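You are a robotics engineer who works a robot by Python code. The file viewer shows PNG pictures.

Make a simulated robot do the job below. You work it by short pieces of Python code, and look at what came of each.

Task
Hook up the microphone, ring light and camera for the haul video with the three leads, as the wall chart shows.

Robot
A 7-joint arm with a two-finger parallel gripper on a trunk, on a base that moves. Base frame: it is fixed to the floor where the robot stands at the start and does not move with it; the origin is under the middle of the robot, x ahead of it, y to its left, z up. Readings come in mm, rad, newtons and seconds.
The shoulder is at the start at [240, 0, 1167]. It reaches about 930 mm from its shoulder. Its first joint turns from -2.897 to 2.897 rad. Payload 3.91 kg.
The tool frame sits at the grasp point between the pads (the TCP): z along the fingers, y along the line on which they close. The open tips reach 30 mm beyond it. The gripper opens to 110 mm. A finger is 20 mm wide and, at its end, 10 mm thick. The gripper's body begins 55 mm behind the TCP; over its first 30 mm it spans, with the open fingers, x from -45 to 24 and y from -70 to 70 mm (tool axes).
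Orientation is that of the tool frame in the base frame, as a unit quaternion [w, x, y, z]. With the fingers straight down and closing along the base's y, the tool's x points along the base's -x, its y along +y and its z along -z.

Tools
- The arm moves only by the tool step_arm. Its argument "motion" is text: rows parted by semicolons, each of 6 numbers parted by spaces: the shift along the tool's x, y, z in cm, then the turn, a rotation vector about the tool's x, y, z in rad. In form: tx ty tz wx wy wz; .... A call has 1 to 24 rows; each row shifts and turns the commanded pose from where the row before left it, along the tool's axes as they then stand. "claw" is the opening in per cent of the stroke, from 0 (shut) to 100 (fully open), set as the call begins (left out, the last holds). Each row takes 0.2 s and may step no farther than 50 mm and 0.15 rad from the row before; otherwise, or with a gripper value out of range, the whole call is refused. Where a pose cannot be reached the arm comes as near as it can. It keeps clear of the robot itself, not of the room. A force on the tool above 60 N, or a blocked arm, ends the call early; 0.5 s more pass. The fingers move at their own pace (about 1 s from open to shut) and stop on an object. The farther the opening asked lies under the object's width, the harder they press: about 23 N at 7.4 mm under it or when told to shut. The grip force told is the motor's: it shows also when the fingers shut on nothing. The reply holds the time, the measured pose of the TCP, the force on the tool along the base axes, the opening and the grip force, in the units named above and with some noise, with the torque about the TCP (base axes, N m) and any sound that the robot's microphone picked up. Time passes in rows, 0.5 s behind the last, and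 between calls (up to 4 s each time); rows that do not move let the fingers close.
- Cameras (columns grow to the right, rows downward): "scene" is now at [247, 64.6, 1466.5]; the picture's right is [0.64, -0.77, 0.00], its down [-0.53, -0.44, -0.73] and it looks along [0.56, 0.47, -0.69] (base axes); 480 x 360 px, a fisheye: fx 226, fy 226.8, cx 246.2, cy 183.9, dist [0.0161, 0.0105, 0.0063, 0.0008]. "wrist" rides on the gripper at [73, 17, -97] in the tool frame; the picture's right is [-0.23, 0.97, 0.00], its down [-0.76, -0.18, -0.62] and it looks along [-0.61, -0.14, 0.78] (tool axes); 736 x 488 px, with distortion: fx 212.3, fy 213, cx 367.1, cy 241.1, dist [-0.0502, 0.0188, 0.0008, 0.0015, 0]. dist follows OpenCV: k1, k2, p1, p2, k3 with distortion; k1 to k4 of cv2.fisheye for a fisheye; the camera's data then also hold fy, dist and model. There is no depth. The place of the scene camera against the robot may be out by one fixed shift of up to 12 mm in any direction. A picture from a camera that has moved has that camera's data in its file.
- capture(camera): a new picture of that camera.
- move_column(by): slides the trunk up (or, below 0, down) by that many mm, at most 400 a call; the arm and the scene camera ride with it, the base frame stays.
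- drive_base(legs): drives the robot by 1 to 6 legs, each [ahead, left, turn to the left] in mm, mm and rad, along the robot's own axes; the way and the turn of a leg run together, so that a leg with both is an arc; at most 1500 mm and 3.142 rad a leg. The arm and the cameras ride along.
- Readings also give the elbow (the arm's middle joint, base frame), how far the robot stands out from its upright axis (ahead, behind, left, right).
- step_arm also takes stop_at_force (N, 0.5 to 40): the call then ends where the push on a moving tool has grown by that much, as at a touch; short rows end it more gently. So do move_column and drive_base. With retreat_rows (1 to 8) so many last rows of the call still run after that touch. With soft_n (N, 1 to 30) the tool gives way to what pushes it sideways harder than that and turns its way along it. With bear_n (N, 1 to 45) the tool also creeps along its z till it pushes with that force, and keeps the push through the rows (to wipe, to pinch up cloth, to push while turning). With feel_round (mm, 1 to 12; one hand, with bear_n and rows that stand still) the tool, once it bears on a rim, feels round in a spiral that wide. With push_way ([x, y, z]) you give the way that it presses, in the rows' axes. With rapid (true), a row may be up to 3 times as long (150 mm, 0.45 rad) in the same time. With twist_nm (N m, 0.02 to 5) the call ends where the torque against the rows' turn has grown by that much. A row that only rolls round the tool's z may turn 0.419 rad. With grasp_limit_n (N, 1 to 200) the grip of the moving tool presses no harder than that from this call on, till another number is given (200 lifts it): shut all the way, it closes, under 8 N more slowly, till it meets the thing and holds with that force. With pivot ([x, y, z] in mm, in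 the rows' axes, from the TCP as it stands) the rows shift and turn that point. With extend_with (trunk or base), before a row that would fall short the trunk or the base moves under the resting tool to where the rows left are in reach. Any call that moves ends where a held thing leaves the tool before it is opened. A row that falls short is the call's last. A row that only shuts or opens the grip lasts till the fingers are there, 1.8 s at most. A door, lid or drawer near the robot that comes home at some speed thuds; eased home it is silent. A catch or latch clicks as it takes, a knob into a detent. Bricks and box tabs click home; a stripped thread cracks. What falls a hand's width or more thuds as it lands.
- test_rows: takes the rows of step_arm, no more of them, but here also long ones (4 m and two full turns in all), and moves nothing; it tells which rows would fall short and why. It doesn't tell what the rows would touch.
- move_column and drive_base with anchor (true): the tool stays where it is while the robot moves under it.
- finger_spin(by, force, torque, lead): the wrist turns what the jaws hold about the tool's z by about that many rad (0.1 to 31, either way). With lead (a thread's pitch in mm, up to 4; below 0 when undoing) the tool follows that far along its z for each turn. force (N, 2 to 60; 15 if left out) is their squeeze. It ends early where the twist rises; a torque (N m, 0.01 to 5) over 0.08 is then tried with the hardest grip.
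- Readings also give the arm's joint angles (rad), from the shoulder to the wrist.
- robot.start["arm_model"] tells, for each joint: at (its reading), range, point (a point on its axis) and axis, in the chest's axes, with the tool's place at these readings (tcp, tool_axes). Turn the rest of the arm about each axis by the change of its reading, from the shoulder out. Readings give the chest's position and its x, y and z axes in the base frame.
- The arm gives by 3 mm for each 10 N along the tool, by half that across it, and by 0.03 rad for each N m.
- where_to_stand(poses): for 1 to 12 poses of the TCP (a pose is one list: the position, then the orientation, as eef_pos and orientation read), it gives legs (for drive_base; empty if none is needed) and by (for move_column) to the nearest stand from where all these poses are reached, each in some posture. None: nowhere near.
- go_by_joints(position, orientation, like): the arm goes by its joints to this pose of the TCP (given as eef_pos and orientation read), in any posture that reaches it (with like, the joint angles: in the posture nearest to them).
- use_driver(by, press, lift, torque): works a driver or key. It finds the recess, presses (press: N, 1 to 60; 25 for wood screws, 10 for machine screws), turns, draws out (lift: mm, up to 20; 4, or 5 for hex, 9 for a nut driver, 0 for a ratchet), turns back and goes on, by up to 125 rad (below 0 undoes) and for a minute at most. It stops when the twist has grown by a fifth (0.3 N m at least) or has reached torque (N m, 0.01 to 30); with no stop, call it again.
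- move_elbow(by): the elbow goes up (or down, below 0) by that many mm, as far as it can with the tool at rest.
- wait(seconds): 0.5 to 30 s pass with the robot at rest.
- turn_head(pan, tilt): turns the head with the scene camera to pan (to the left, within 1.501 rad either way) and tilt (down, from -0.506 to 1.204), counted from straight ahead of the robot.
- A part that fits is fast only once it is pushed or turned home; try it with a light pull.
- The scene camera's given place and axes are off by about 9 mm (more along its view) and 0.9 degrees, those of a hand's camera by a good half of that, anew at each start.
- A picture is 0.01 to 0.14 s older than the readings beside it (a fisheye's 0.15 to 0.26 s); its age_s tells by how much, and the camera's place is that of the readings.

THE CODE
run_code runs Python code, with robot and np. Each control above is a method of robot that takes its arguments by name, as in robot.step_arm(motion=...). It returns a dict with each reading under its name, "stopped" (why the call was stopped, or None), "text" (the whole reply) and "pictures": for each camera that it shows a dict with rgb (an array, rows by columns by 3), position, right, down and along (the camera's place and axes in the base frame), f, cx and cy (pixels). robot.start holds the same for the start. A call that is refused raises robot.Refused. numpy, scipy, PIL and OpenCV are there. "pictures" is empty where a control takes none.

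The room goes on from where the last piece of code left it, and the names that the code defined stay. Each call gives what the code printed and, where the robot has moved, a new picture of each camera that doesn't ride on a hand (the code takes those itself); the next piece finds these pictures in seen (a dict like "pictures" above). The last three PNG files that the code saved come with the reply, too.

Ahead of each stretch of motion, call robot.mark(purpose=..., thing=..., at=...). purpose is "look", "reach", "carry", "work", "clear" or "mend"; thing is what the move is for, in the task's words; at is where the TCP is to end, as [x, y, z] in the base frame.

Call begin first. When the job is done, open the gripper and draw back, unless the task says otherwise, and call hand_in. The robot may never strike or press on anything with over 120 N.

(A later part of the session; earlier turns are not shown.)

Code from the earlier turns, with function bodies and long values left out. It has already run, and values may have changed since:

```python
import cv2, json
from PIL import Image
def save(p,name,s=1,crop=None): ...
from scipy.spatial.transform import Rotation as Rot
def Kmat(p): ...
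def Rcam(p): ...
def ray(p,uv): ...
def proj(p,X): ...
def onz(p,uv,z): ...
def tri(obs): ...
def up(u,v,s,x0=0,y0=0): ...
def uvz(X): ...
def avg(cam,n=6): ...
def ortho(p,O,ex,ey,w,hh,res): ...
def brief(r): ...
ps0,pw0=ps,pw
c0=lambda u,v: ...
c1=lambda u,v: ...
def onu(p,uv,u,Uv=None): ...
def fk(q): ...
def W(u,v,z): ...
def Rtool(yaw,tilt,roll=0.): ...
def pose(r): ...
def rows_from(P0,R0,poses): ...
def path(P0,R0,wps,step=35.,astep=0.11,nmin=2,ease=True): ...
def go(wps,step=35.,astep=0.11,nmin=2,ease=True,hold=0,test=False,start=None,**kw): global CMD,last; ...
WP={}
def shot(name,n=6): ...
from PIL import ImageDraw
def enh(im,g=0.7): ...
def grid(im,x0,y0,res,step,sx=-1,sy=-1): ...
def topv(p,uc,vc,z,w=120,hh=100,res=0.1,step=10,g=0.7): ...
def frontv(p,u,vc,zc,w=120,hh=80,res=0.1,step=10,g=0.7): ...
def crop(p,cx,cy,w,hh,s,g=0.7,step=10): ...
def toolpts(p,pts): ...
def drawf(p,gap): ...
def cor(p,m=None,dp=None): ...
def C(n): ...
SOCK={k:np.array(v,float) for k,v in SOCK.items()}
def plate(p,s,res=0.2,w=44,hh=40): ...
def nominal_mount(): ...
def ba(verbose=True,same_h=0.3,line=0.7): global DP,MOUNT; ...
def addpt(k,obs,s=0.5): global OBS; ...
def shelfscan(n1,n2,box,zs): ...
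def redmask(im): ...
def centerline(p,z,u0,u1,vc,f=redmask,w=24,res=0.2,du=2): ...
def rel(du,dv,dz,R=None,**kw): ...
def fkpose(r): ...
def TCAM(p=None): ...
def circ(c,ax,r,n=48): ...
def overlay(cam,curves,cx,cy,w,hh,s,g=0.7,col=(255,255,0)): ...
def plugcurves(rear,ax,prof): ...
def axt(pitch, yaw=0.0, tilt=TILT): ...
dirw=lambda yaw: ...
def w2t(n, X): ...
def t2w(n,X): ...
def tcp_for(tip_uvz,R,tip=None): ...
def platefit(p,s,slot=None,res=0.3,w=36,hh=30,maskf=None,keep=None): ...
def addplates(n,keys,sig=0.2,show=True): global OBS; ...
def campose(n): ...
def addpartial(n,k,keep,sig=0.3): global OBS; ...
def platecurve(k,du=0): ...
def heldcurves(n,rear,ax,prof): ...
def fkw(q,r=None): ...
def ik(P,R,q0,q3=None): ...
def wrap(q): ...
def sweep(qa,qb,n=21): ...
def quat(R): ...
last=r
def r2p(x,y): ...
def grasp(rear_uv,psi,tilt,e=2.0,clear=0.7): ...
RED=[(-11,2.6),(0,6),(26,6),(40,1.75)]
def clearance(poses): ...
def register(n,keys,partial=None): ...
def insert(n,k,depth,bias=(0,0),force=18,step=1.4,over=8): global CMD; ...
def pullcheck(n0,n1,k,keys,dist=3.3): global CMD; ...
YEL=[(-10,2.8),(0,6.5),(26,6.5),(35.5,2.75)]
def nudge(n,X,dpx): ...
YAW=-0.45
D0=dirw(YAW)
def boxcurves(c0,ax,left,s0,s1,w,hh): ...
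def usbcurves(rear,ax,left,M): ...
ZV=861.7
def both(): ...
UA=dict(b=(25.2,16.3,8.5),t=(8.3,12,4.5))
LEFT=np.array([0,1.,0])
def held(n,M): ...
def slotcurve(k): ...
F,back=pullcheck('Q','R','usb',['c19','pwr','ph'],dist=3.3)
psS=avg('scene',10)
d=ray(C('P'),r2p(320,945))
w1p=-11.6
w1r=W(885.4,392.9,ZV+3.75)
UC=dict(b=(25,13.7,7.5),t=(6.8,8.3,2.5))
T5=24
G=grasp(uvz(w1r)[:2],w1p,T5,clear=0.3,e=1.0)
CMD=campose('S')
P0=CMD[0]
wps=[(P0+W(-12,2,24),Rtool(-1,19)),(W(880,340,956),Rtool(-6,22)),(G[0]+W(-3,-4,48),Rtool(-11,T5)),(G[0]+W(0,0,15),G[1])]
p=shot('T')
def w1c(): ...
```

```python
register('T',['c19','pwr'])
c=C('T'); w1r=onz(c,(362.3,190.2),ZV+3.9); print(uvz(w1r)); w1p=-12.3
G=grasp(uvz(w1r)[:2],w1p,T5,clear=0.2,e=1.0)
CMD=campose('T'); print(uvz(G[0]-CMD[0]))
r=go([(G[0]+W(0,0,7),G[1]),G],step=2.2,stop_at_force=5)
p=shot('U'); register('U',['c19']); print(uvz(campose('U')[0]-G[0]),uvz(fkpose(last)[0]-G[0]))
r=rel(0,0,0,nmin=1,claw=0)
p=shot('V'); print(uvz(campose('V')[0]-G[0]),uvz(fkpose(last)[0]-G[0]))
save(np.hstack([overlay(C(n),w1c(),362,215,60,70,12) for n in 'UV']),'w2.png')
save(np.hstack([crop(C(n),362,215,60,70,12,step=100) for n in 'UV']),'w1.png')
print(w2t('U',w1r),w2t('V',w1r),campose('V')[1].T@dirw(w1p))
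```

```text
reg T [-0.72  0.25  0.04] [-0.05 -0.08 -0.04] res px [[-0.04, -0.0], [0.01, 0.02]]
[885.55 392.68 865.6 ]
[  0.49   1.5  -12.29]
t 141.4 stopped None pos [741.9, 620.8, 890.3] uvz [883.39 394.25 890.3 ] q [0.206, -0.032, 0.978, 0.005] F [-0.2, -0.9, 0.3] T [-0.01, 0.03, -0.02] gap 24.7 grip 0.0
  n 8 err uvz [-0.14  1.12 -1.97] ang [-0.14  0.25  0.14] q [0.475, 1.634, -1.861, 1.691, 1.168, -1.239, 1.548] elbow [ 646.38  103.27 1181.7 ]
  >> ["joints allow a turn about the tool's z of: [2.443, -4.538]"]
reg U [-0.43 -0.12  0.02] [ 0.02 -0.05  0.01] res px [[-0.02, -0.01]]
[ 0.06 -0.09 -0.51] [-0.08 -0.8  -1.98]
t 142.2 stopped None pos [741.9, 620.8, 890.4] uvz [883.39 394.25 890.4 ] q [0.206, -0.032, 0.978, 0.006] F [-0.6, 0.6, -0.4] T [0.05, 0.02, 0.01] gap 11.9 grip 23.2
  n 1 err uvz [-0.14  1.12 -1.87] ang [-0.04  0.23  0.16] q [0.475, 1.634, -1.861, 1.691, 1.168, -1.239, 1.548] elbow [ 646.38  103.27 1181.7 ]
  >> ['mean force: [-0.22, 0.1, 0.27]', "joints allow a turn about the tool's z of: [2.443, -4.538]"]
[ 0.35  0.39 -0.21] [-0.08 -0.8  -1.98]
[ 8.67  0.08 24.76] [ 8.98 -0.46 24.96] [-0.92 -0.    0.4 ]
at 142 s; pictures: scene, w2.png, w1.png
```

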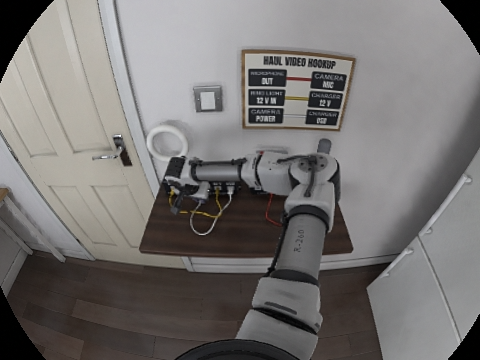

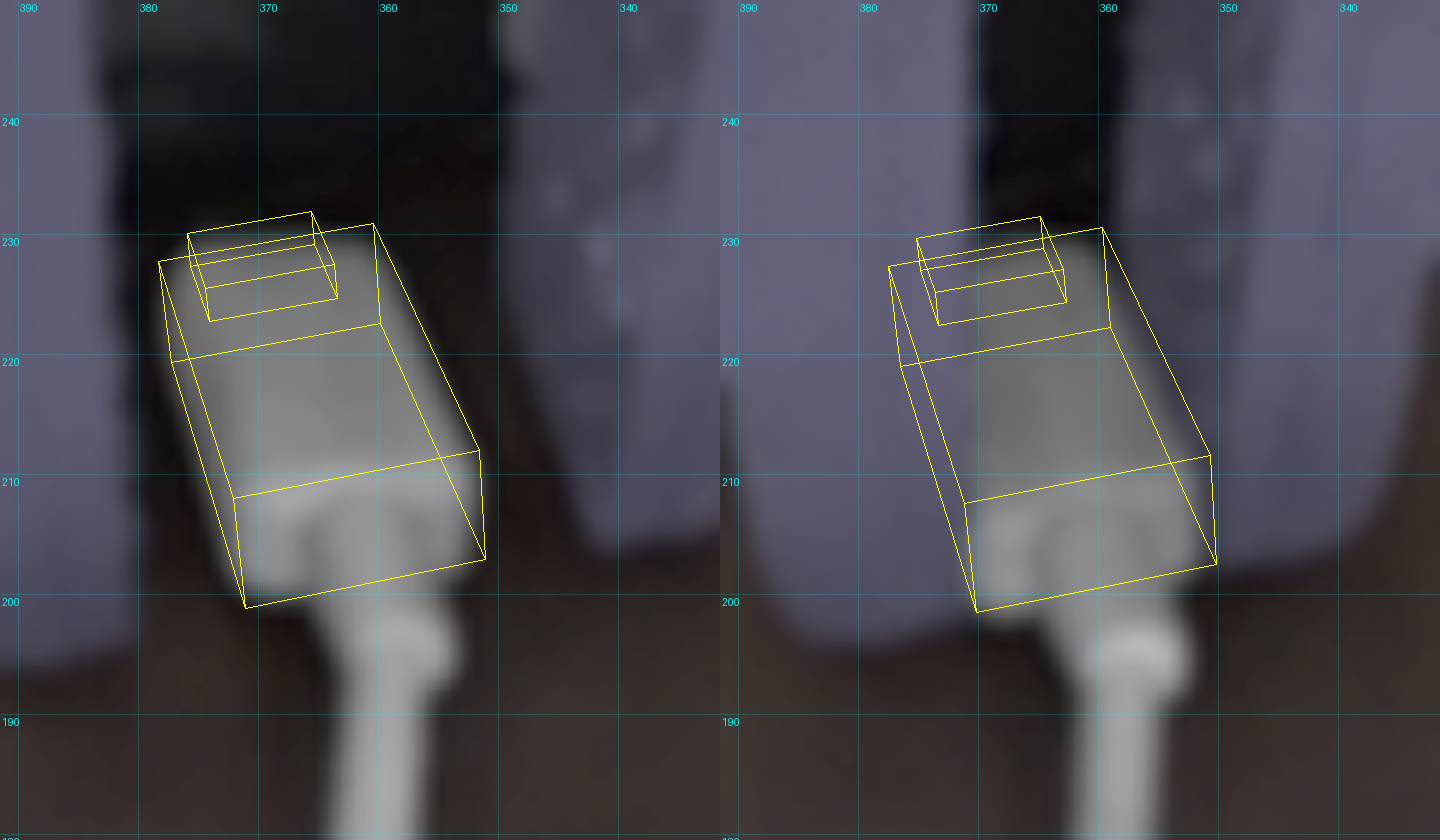

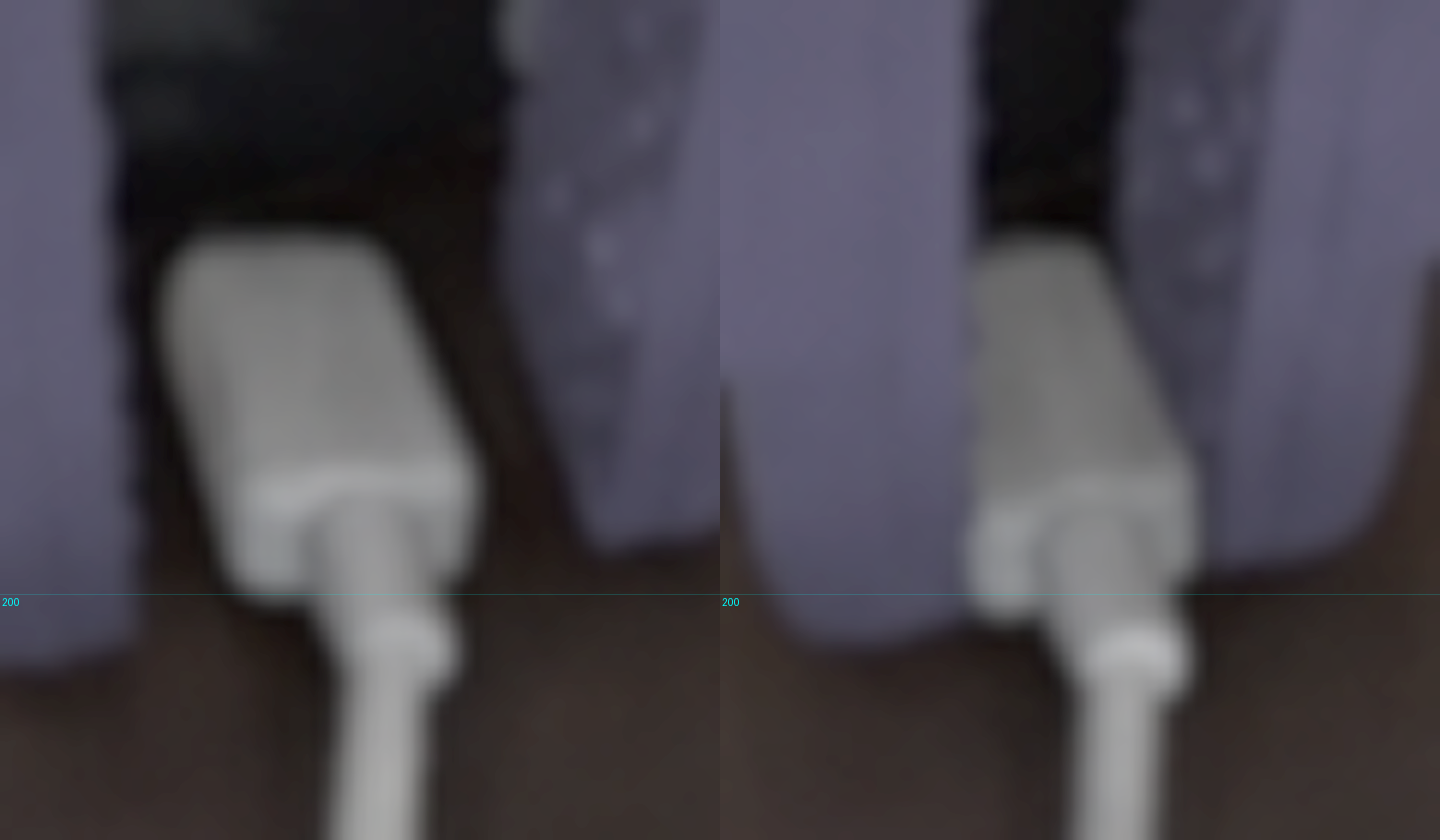

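```python
a=campose('V')[1].T@dirw(w1p); TH=float(np.degrees(np.arctan2(a[2],-a[0])))-0.3; print('tilt',TH)
REAR=np.array([9.3,0,25.5]); AX=axt(0,0,TH); TIP=REAR+31.8*AX
R0=Rtool(YAW,TH)
CMD=campose('V'); P0=CMD[0]
wps=[(P0+W(-6,-2,38),Rtool(-14,TH)),(W(868,345,954),Rtool(-20,TH)),(W(862,245,952),Rtool(-16,TH)),(W(866,196,936),Rtool(-4,TH)),(tcp_for(SOCK['pwr']+[-8,0,0],R0),R0)]
print(clearance(path(*CMD,wps,15,0.1)),clearance([(tcp_for(SOCK['pwr']+[7,0,0],R0),R0)]))
robot.mark(purpose='carry',thing='white lead to camera POWER',at=list(map(float,tcp_for(SOCK['pwr']+[6.8,0,0],R0))))
r=go(wps,step=15)
p=shot('W')
save(p['rgb'][::-1,::-1],'w.png',2)
save(np.hstack([overlay(TCAM(WP['V']),usbcurves(REAR,AX,LEFT,UC),362,222,70,80,10),overlay(C('W'),slotcurve('pwr')+held('W',UC),362,222,70,80,10)]),'w2.png')
print('tip',uvz(t2w('W',TIP))-SOCK['pwr'], 'left',uvz(campose('W')[1]@LEFT))
save(topv(avg('scene',6),820,300,867+2,500,340,0.5,50),'top2.png')
```

```text
tilt 23.386721172266146
[22. 23. 24. 24. 23. 22. 25. 27. 29. 32. 33. 34. 35. 36. 36. 36. 41. 47. 43. 39. 34. 26. 18.] [3.]
t 147.3 stopped None pos [797.5, 420.4, 924.3] uvz [882.07 186.28 924.3 ] q [0.202, -0.131, 0.97, 0.027] F [-0.2, 0.1, -0.3] T [0.0, -0.03, -0.02] gap 11.9 grip 22.7
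  n 23 err uvz [-0.6  -0.74  0.52] ang [-0.03 -0.14 -0.04] q [0.979, 1.7, -1.822, 1.824, 1.288, -1.038, 0.965] elbow [ 537.87  -44.38 1207.5 ]
  >> ["joints allow a turn about the tool's z of: [4.014, -4.014]"]
tip [-8.51 -0.77  0.01] left [0.01 1.   0.  ]
at 147 s; pictures: scene, w.png, w2.png, top2.png
```

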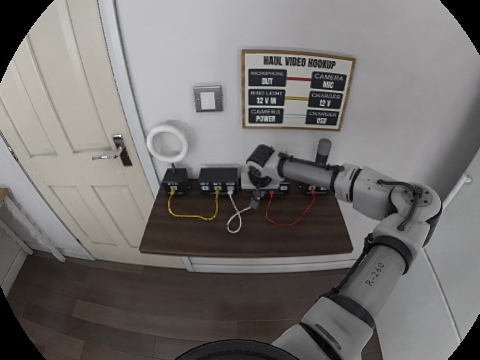

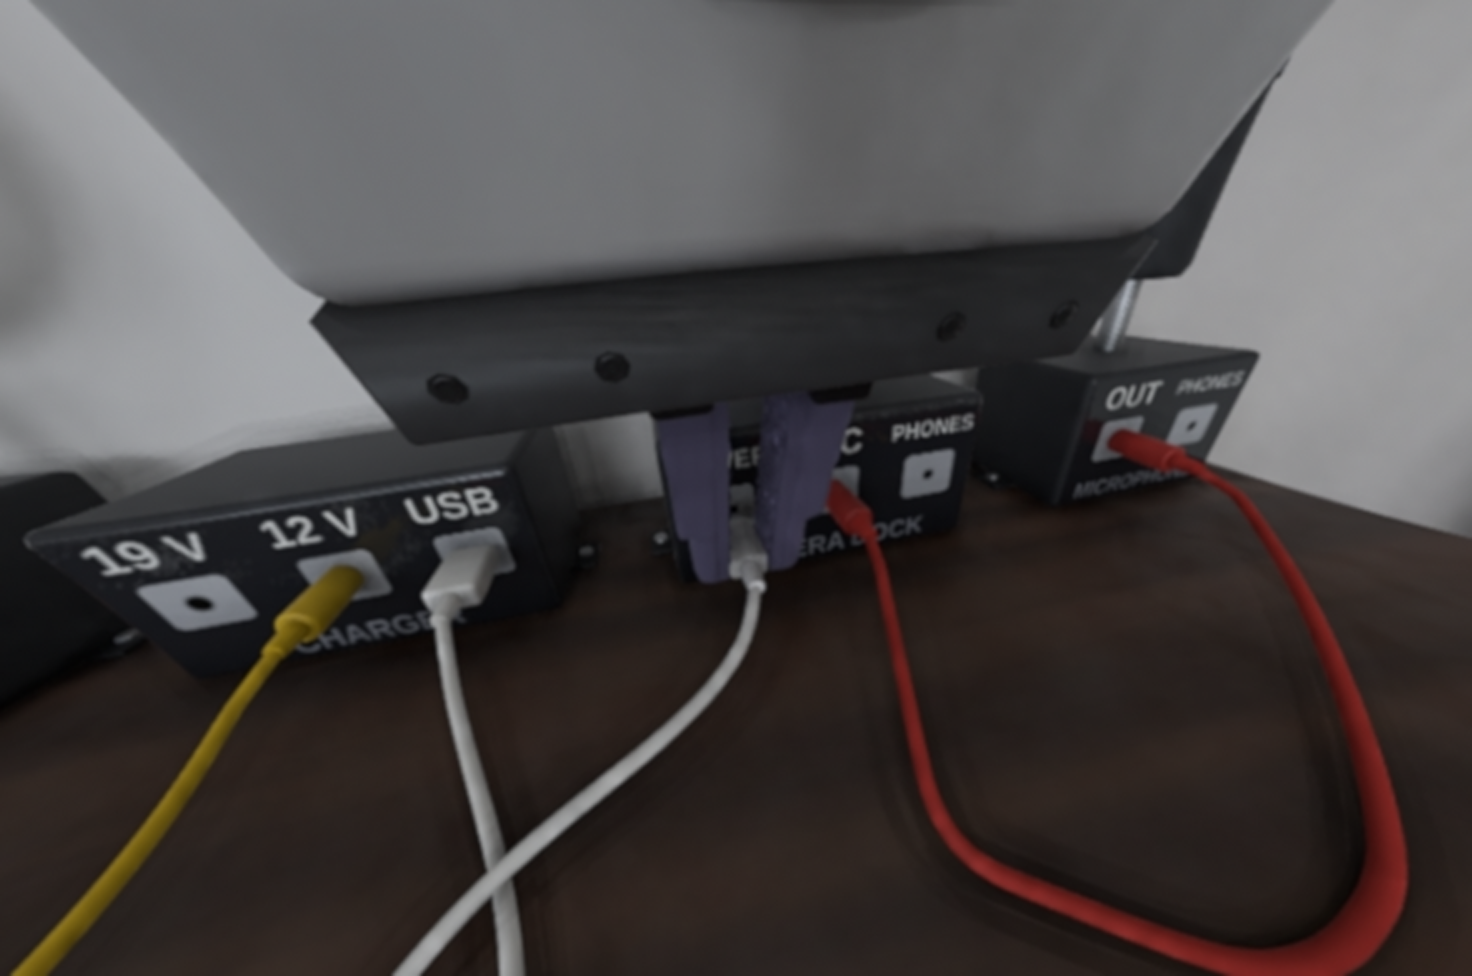

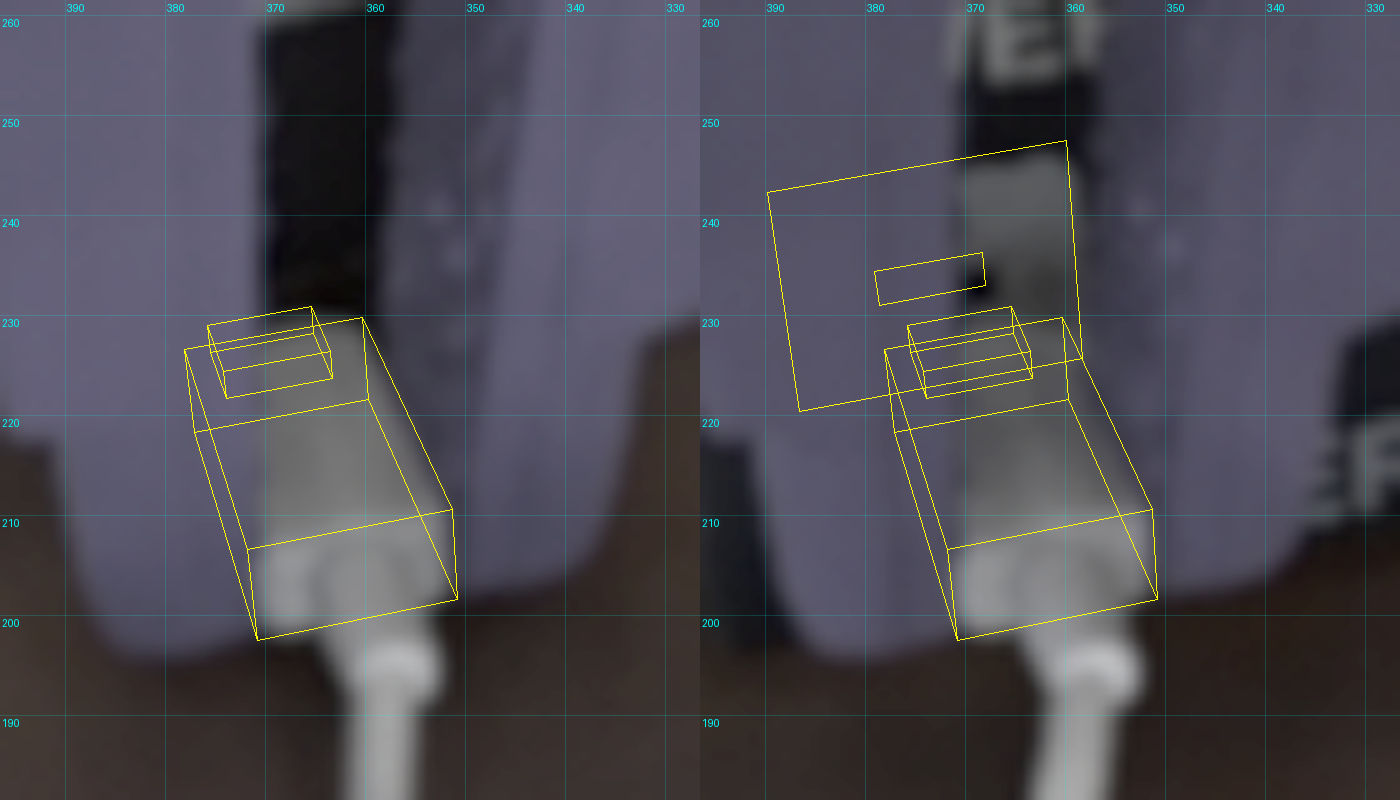

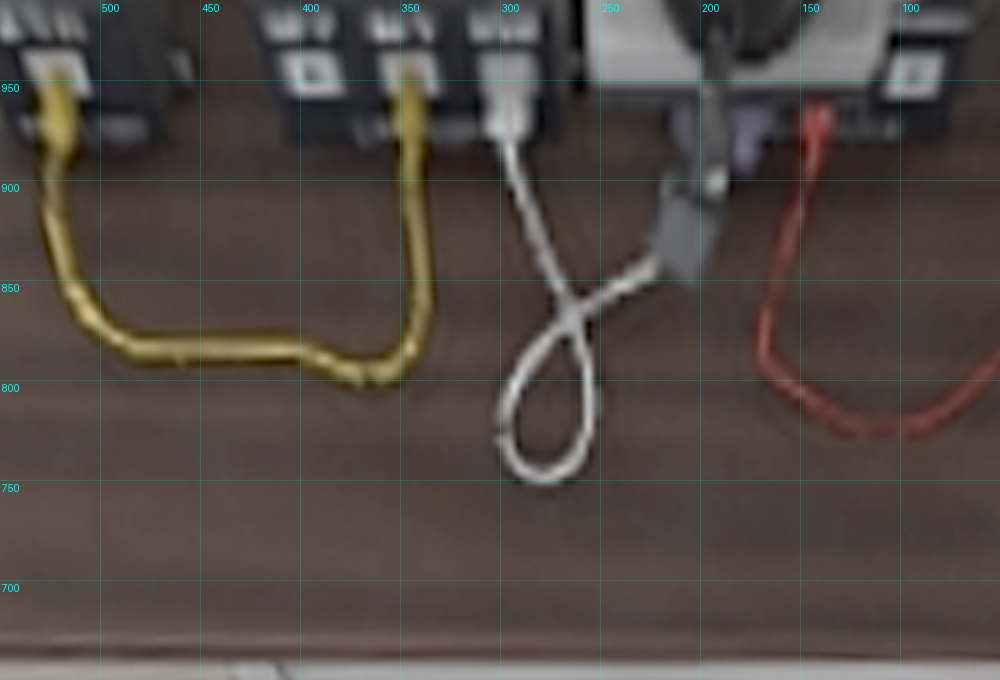

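```python
Ph0=np.array([341.4,402.5,1175.9]); Rh0=Rot.from_quat([0.001,1,0,-0.001]).as_matrix()
def tb(x0,x1,y0,y1,z0,z1):
    cs=boxcurves(np.array([(x0+x1)/2,(y0+y1)/2,0.]),np.array([0,0,1.]),np.array([0,1.,0]),z0,z1,y1-y0,x1-x0)
    return [c@Rh0.T+Ph0 for c in cs]
x0,y0,s=85,120,11
im=cv2.resize(enh(ps0['rgb'][y0:y0+110,x0:x0+100]),None,fx=s,fy=s,interpolation=cv2.INTER_CUBIC); I=Image.fromarray(im); d=ImageDraw.Draw(I)
for cs,col in ((tb(-24,24,-53,53,-55,-135),(255,255,0)),(tb(-45,24,-53,53,-55,-85),(255,0,0)),(tb(-10,10,-65,-55,30,-20),(0,255,0))):
    for c in cs: d.line([((q[0]-x0+.5)*s,(q[1]-y0+.5)*s) for q in proj(ps0,c)],fill=col)
I.save('hand.png')
X=tri([(C('g'),r2p(150,300)),(C('m'),r2p(1322,618))])[0]; print('lens',uvz(X))
save(np.hstack([frontv(C(n),919.5,130,982,70,70,0.15,10) for n in 'gmL']),'front.png')
register('W',['c19','ph','ph2']); print('tip',uvz(t2w('W',TIP))-SOCK['pwr'])
```

```text
lens [917.38 127.1  984.24]
reg W [0.83 0.67 0.01] [-0.11  0.01 -0.02] res px [[-0.0, 0.01], [0.07, 0.0], [-0.03, 0.02]]
tip [-7.84 -0.12  0.96]
at 147 s; pictures: hand.png, front.png
```

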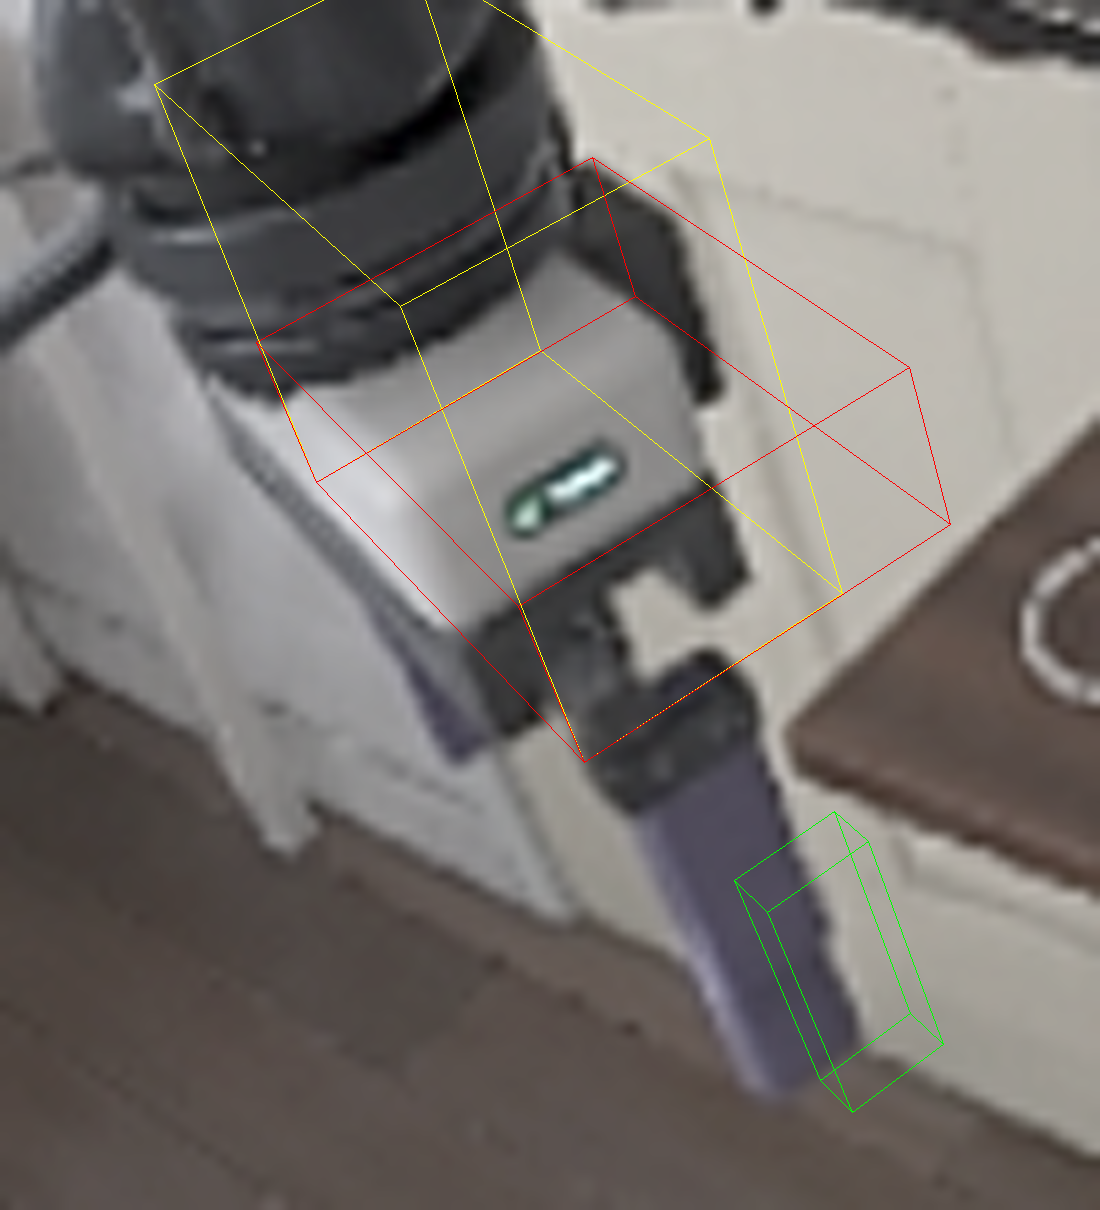

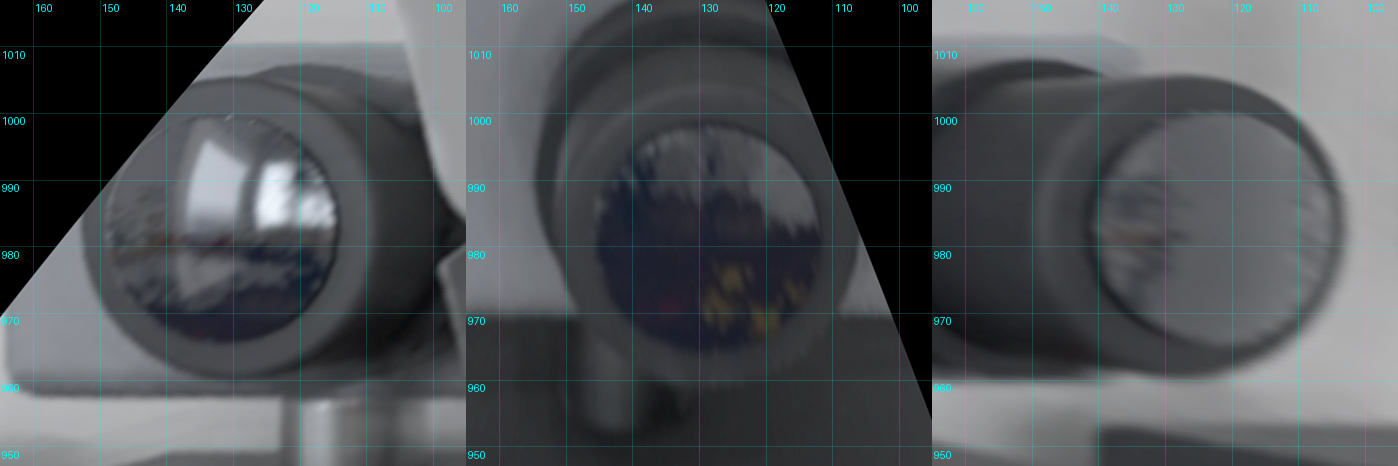

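```python
robot.mark(purpose='work',thing='white plug into camera POWER',at=list(map(float,tcp_for(SOCK['pwr']+[6.8,0,0],R0))))
r=insert('W','pwr',6.8,bias=(0,0.2),over=9,step=1.2)
p=shot('X'); register('X',['c19','ph','ph2']); print('tip',uvz(t2w('X',TIP))-SOCK['pwr'])
save(np.hstack([overlay(C(n),slotcurve('pwr')+held(n,UC),362,222,70,80,10) for n in 'WX']),'w2.png')
```

```text
tip [-7.84 -0.12  0.96] axis deg [-0.43  0.19]
t 151.9 stopped stopped in row 20: the force on the tool changed by as much as was asked; the commanded pose now lies on the row's line, as far along as the tool got pos [811.9, 425.9, 924.2] uvz [897.42 187.63 924.2 ] q [0.196, -0.131, 0.971, 0.026] F [-3.0, -1.0, 1.4] T [-0.04, 0.04, -0.01] gap 11.9 grip 23.2
  n 20 err uvz [-8.96  0.74  0.33] ang [-0.04  0.76 -0.08] q [0.946, 1.682, -1.812, 1.758, 1.312, -1.052, 0.922] elbow [ 548.23  -36.1  1199.6 ]
  >> ["joints allow a turn about the tool's z of: [4.014, -3.84]", 'heard: snap', "stopped in row 20: the force on the tool changed by as much as was asked; the commanded pose now lies on the row's line, as far along as the tool got"]
reg X [ 0.85  0.2  -0.59] [-0.04 -0.02  0.04] res px [[0.01, 0.02], [0.07, -0.05], [-0.04, 0.04]]
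tip [ 6.46  0.   -0.2 ]
at 152 s; pictures: scene, w2.png
```

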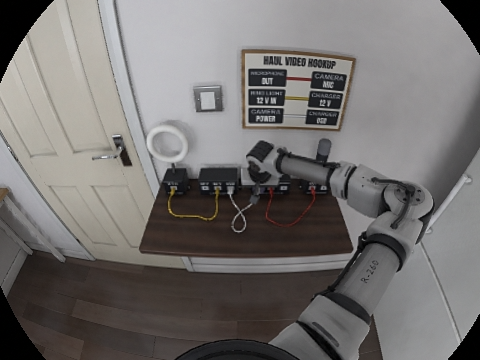

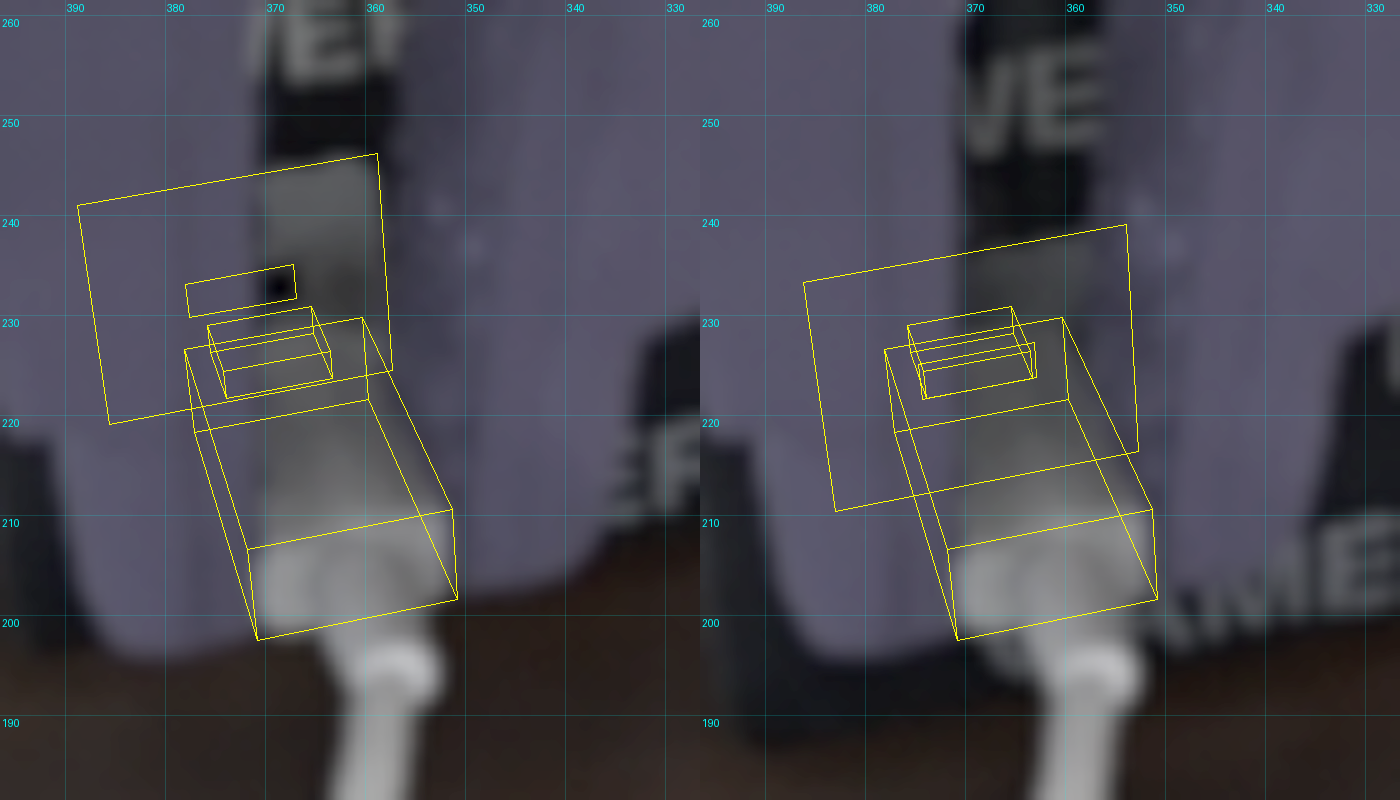

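```python
F,back=pullcheck('X','Y','pwr',['c19','ph','ph2'],dist=3.3)
assert back<1.2 and F>1.0
END=(W(790,245,1085),Rtool(0,19))
robot.mark(purpose='clear',thing='white plug in camera POWER',at=list(map(float,END[0])))
r=rel(0,0,0,nmin=1,claw=25)
p=shot('Z'); CMD=campose('Z'); P0=CMD[0]
r=go([(P0+W(-16,0,24),Rtool(0,23)),(P0+W(-36,8,56),Rtool(0,22))],step=18,ease=False)
p=shot('Z1')
r=go([END],step=28,claw=100)
p=shot('Z2',8)
save(WP['Z1']['rgb'][::-1,::-1],'w1.png',2)
save(np.ascontiguousarray(enh(p['rgb'][::-1,::-1])),'w.png',4,(170,250,570,440))
save(avg('scene',8),'s.png',6,(130,120,370,265))
```

```text
t 153.8 stopped None pos [811.6, 425.7, 923.8] uvz [897.08 187.52 923.8 ] q [0.201, -0.13, 0.971, 0.027] F [3.0, 0.2, -2.2] T [0.02, 0.02, -0.03] gap 11.9 grip 22.9
  n 9 err uvz [ 3.    0.42 -0.08] ang [ 0.03 -0.53 -0.09] q [0.953, 1.681, -1.812, 1.77, 1.295, -1.044, 0.934] elbow [ 547.43  -35.25 1202.5 ]
  >> ['mean force: [2.61, 0.92, -2.07]', "joints allow a turn about the tool's z of: [4.014, -4.014]"]
reg Y [ 0.18 -0.1  -0.44] [ 0.02 -0.    0.08] res px [[0.01, 0.02], [0.01, -0.04], [-0.01, 0.02]]
pull F [ 2.76  0.17 -2.07] tip [ 6.46  0.   -0.2 ] -> [ 6.44  0.05 -0.15]
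t 155.3 stopped None pos [810.9, 425.2, 922.0] uvz [896.27 187.23 922.  ] q [0.201, -0.13, 0.971, 0.027] F [0.3, -0.4, -0.2] T [-0.03, -0.04, 0.01] gap 28.0 grip 0.0
  n 1 err uvz [-0.78  0.13 -1.56] ang [ 0.    0.11 -0.12] q [0.955, 1.681, -1.813, 1.773, 1.293, -1.045, 0.935] elbow [ 547.43  -35.25 1202.5 ]
  >> ['mean force: [0.74, 0.38, -0.45]', "joints allow a turn about the tool's z of: [4.014, -4.014]"]
t 156.6 stopped None pos [773.6, 422.2, 978.7] uvz [859.57 194.55 978.7 ] q [0.19, -0.137, 0.972, 0.027] F [0.0, 0.5, -0.1] T [0.01, 0.02, -0.03] gap 28.0 grip 0.0
  n 4 err uvz [-0.84 -1.24 -0.93] ang [ 0.02 -0.12  0.18] q [1.026, 1.775, -1.719, 1.906, 1.4, -1.124, 0.951] elbow [ 523.29  -46.27 1237.9 ]
  >> ["joints allow a turn about the tool's z of: [2.094, -3.84]"]
t 158.4 stopped None pos [693.3, 451.4, 1083.0] uvz [ 790.32  244.6  1083.  ] q [0.165, -0.137, 0.977, 0.021] F [-0.3, -0.4, 0.2] T [-0.05, 0.0, 0.01] gap 110.2 grip 0.1
  n 7 err uvz [ 0.32 -0.4  -2.  ] ang [-0.24 -0.14  0.05] q [1.059, 1.885, -1.456, 2.073, 1.609, -1.351, 1.061] elbow [ 507.86  -46.45 1286.4 ]
  >> ["joints allow a turn about the tool's z of: [1.92, -4.014]"]
at 158 s; pictures: scene, w1.png, w.png, s.png
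```

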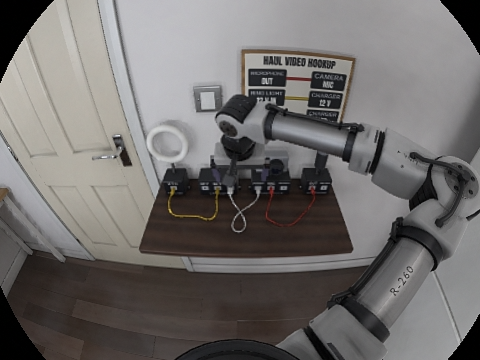

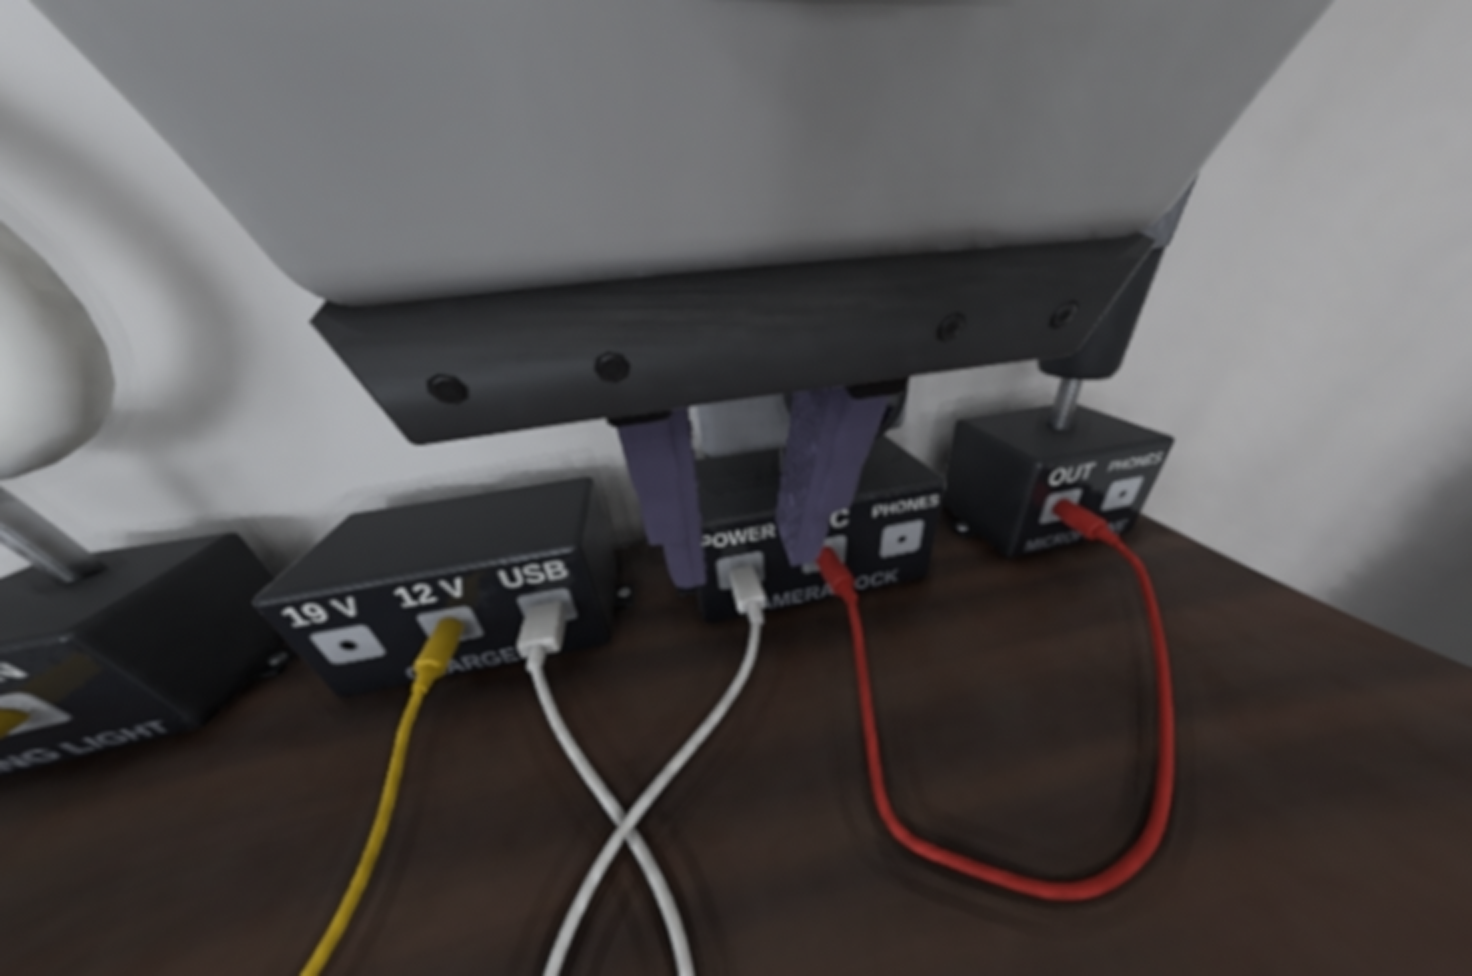

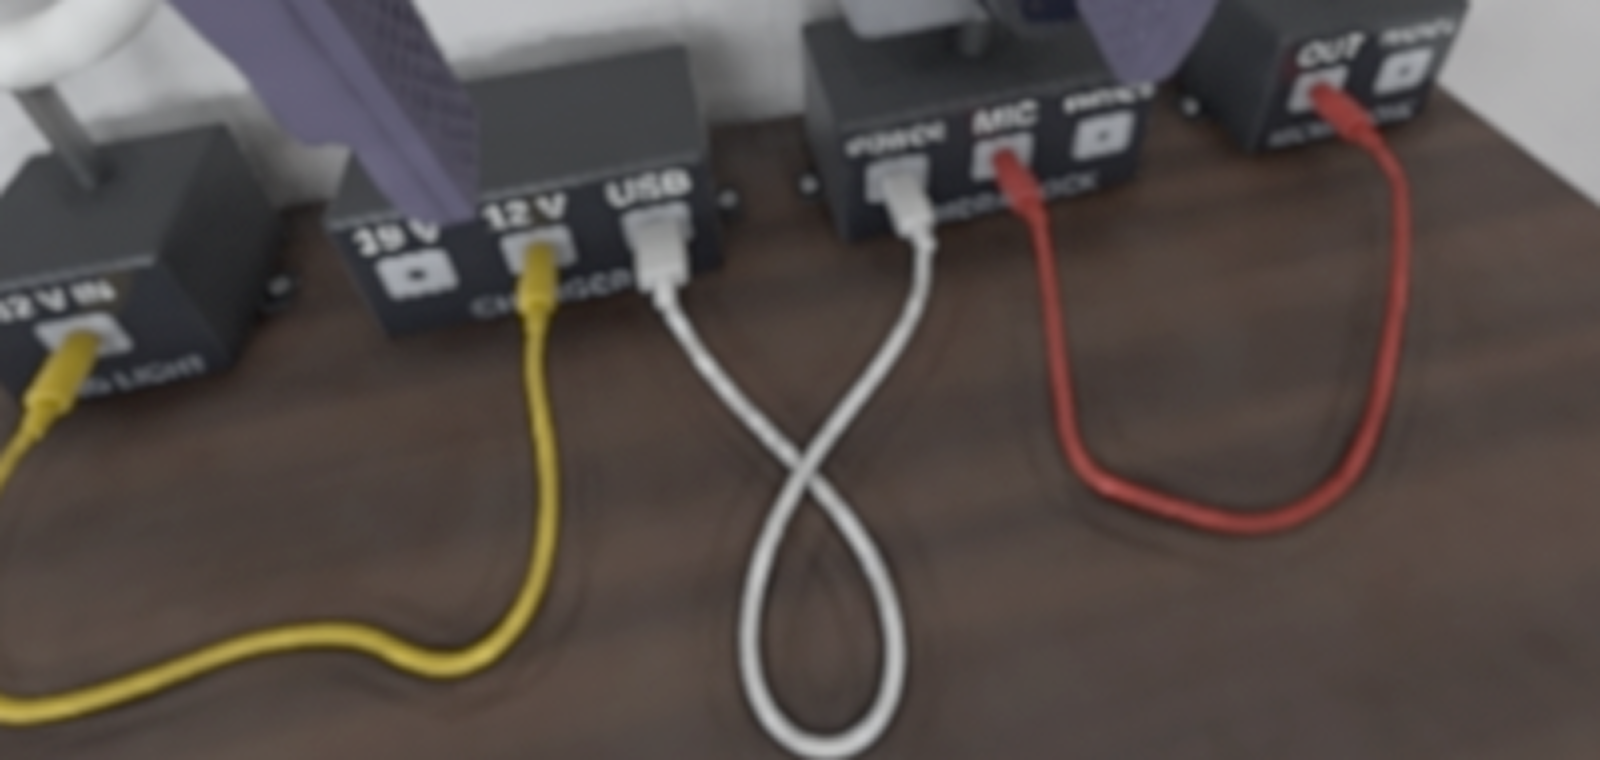

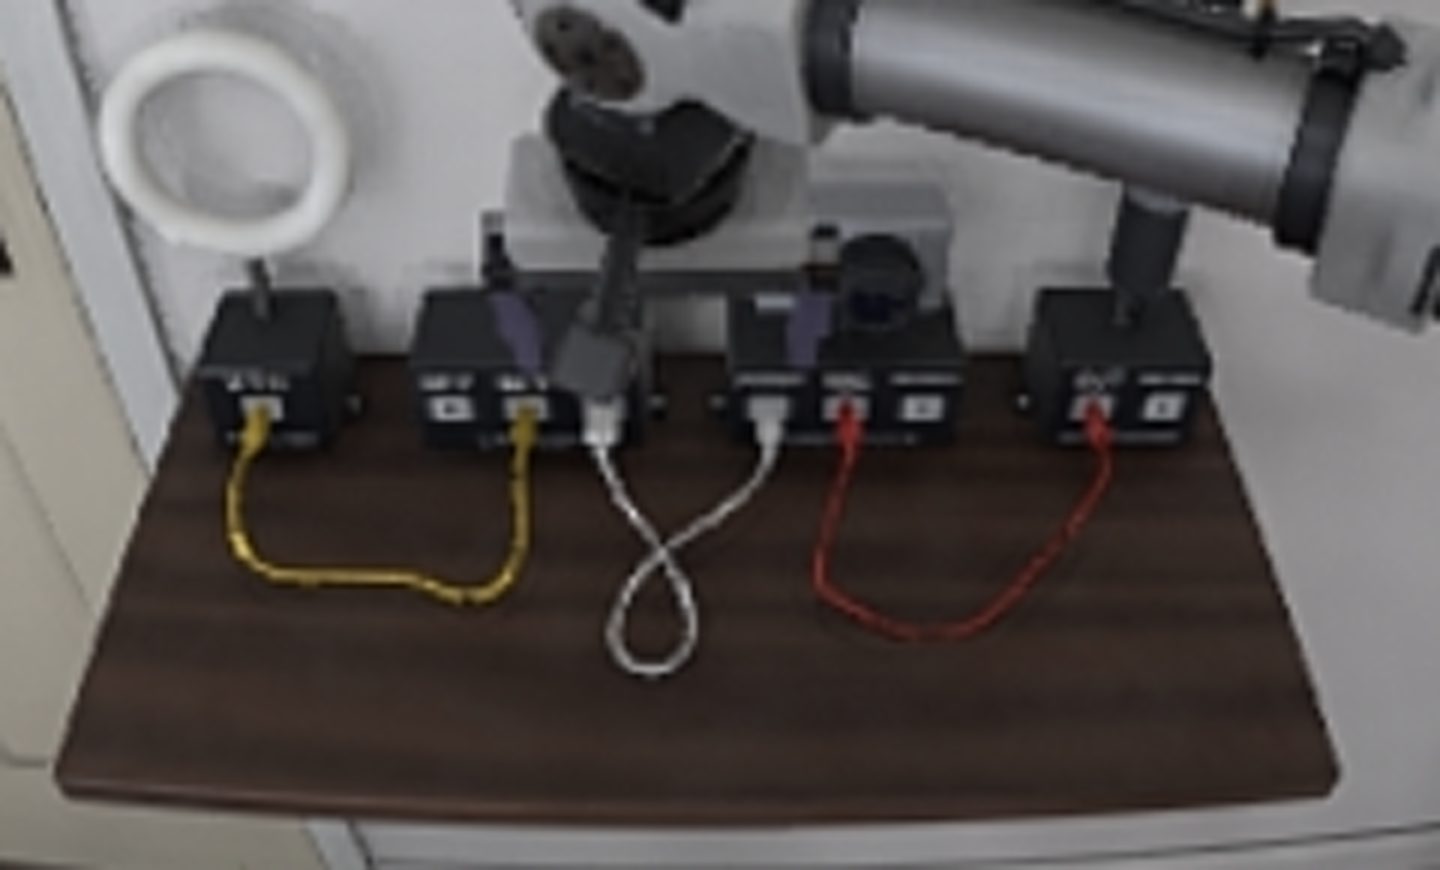

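```python
register('Z2',['c19','ph','ph2']); c=C('Z2'); ims=[]
for k,M in dict(ring=YEL,c12=YEL,usb=UA,pwr=UC,mic=RED,out=RED).items():
    s=W(*SOCK[k]); 
    if isinstance(M,dict): cs=boxcurves(s-D0*M['b'][0],D0,dirw(YAW+90),0,*M['b'])
    else: cs=plugcurves(s-D0*26,D0,M[1:3])
    q=proj(c,s-D0*14); ims.append(overlay(c,cs,q[0],q[1],40,40,12,col=(0,255,0)))
save(np.vstack([np.hstack(ims[:3]),np.hstack(ims[3:])]),'chk.png')
```

```text
reg Z2 [ 0.4   0.13 -0.52] [-0.    0.11  0.01] res px [[0.07, -0.02], [-0.02, 0.05], [-0.02, -0.02]]
at 158 s; pictures: chk.png
```

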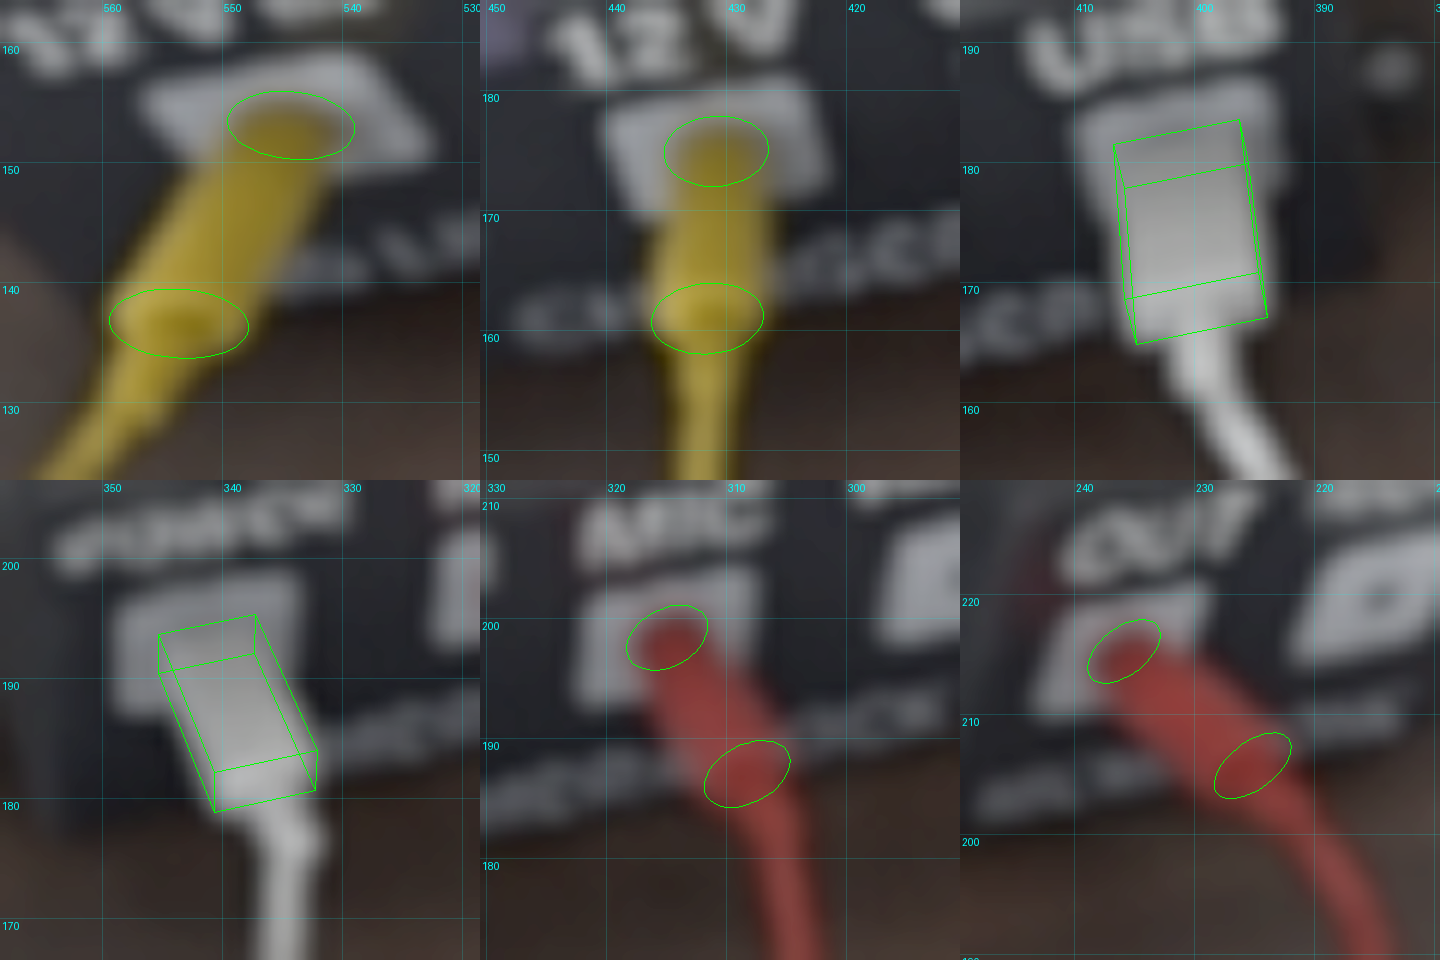

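Request:
hand_in()

```text
Handed in.
```

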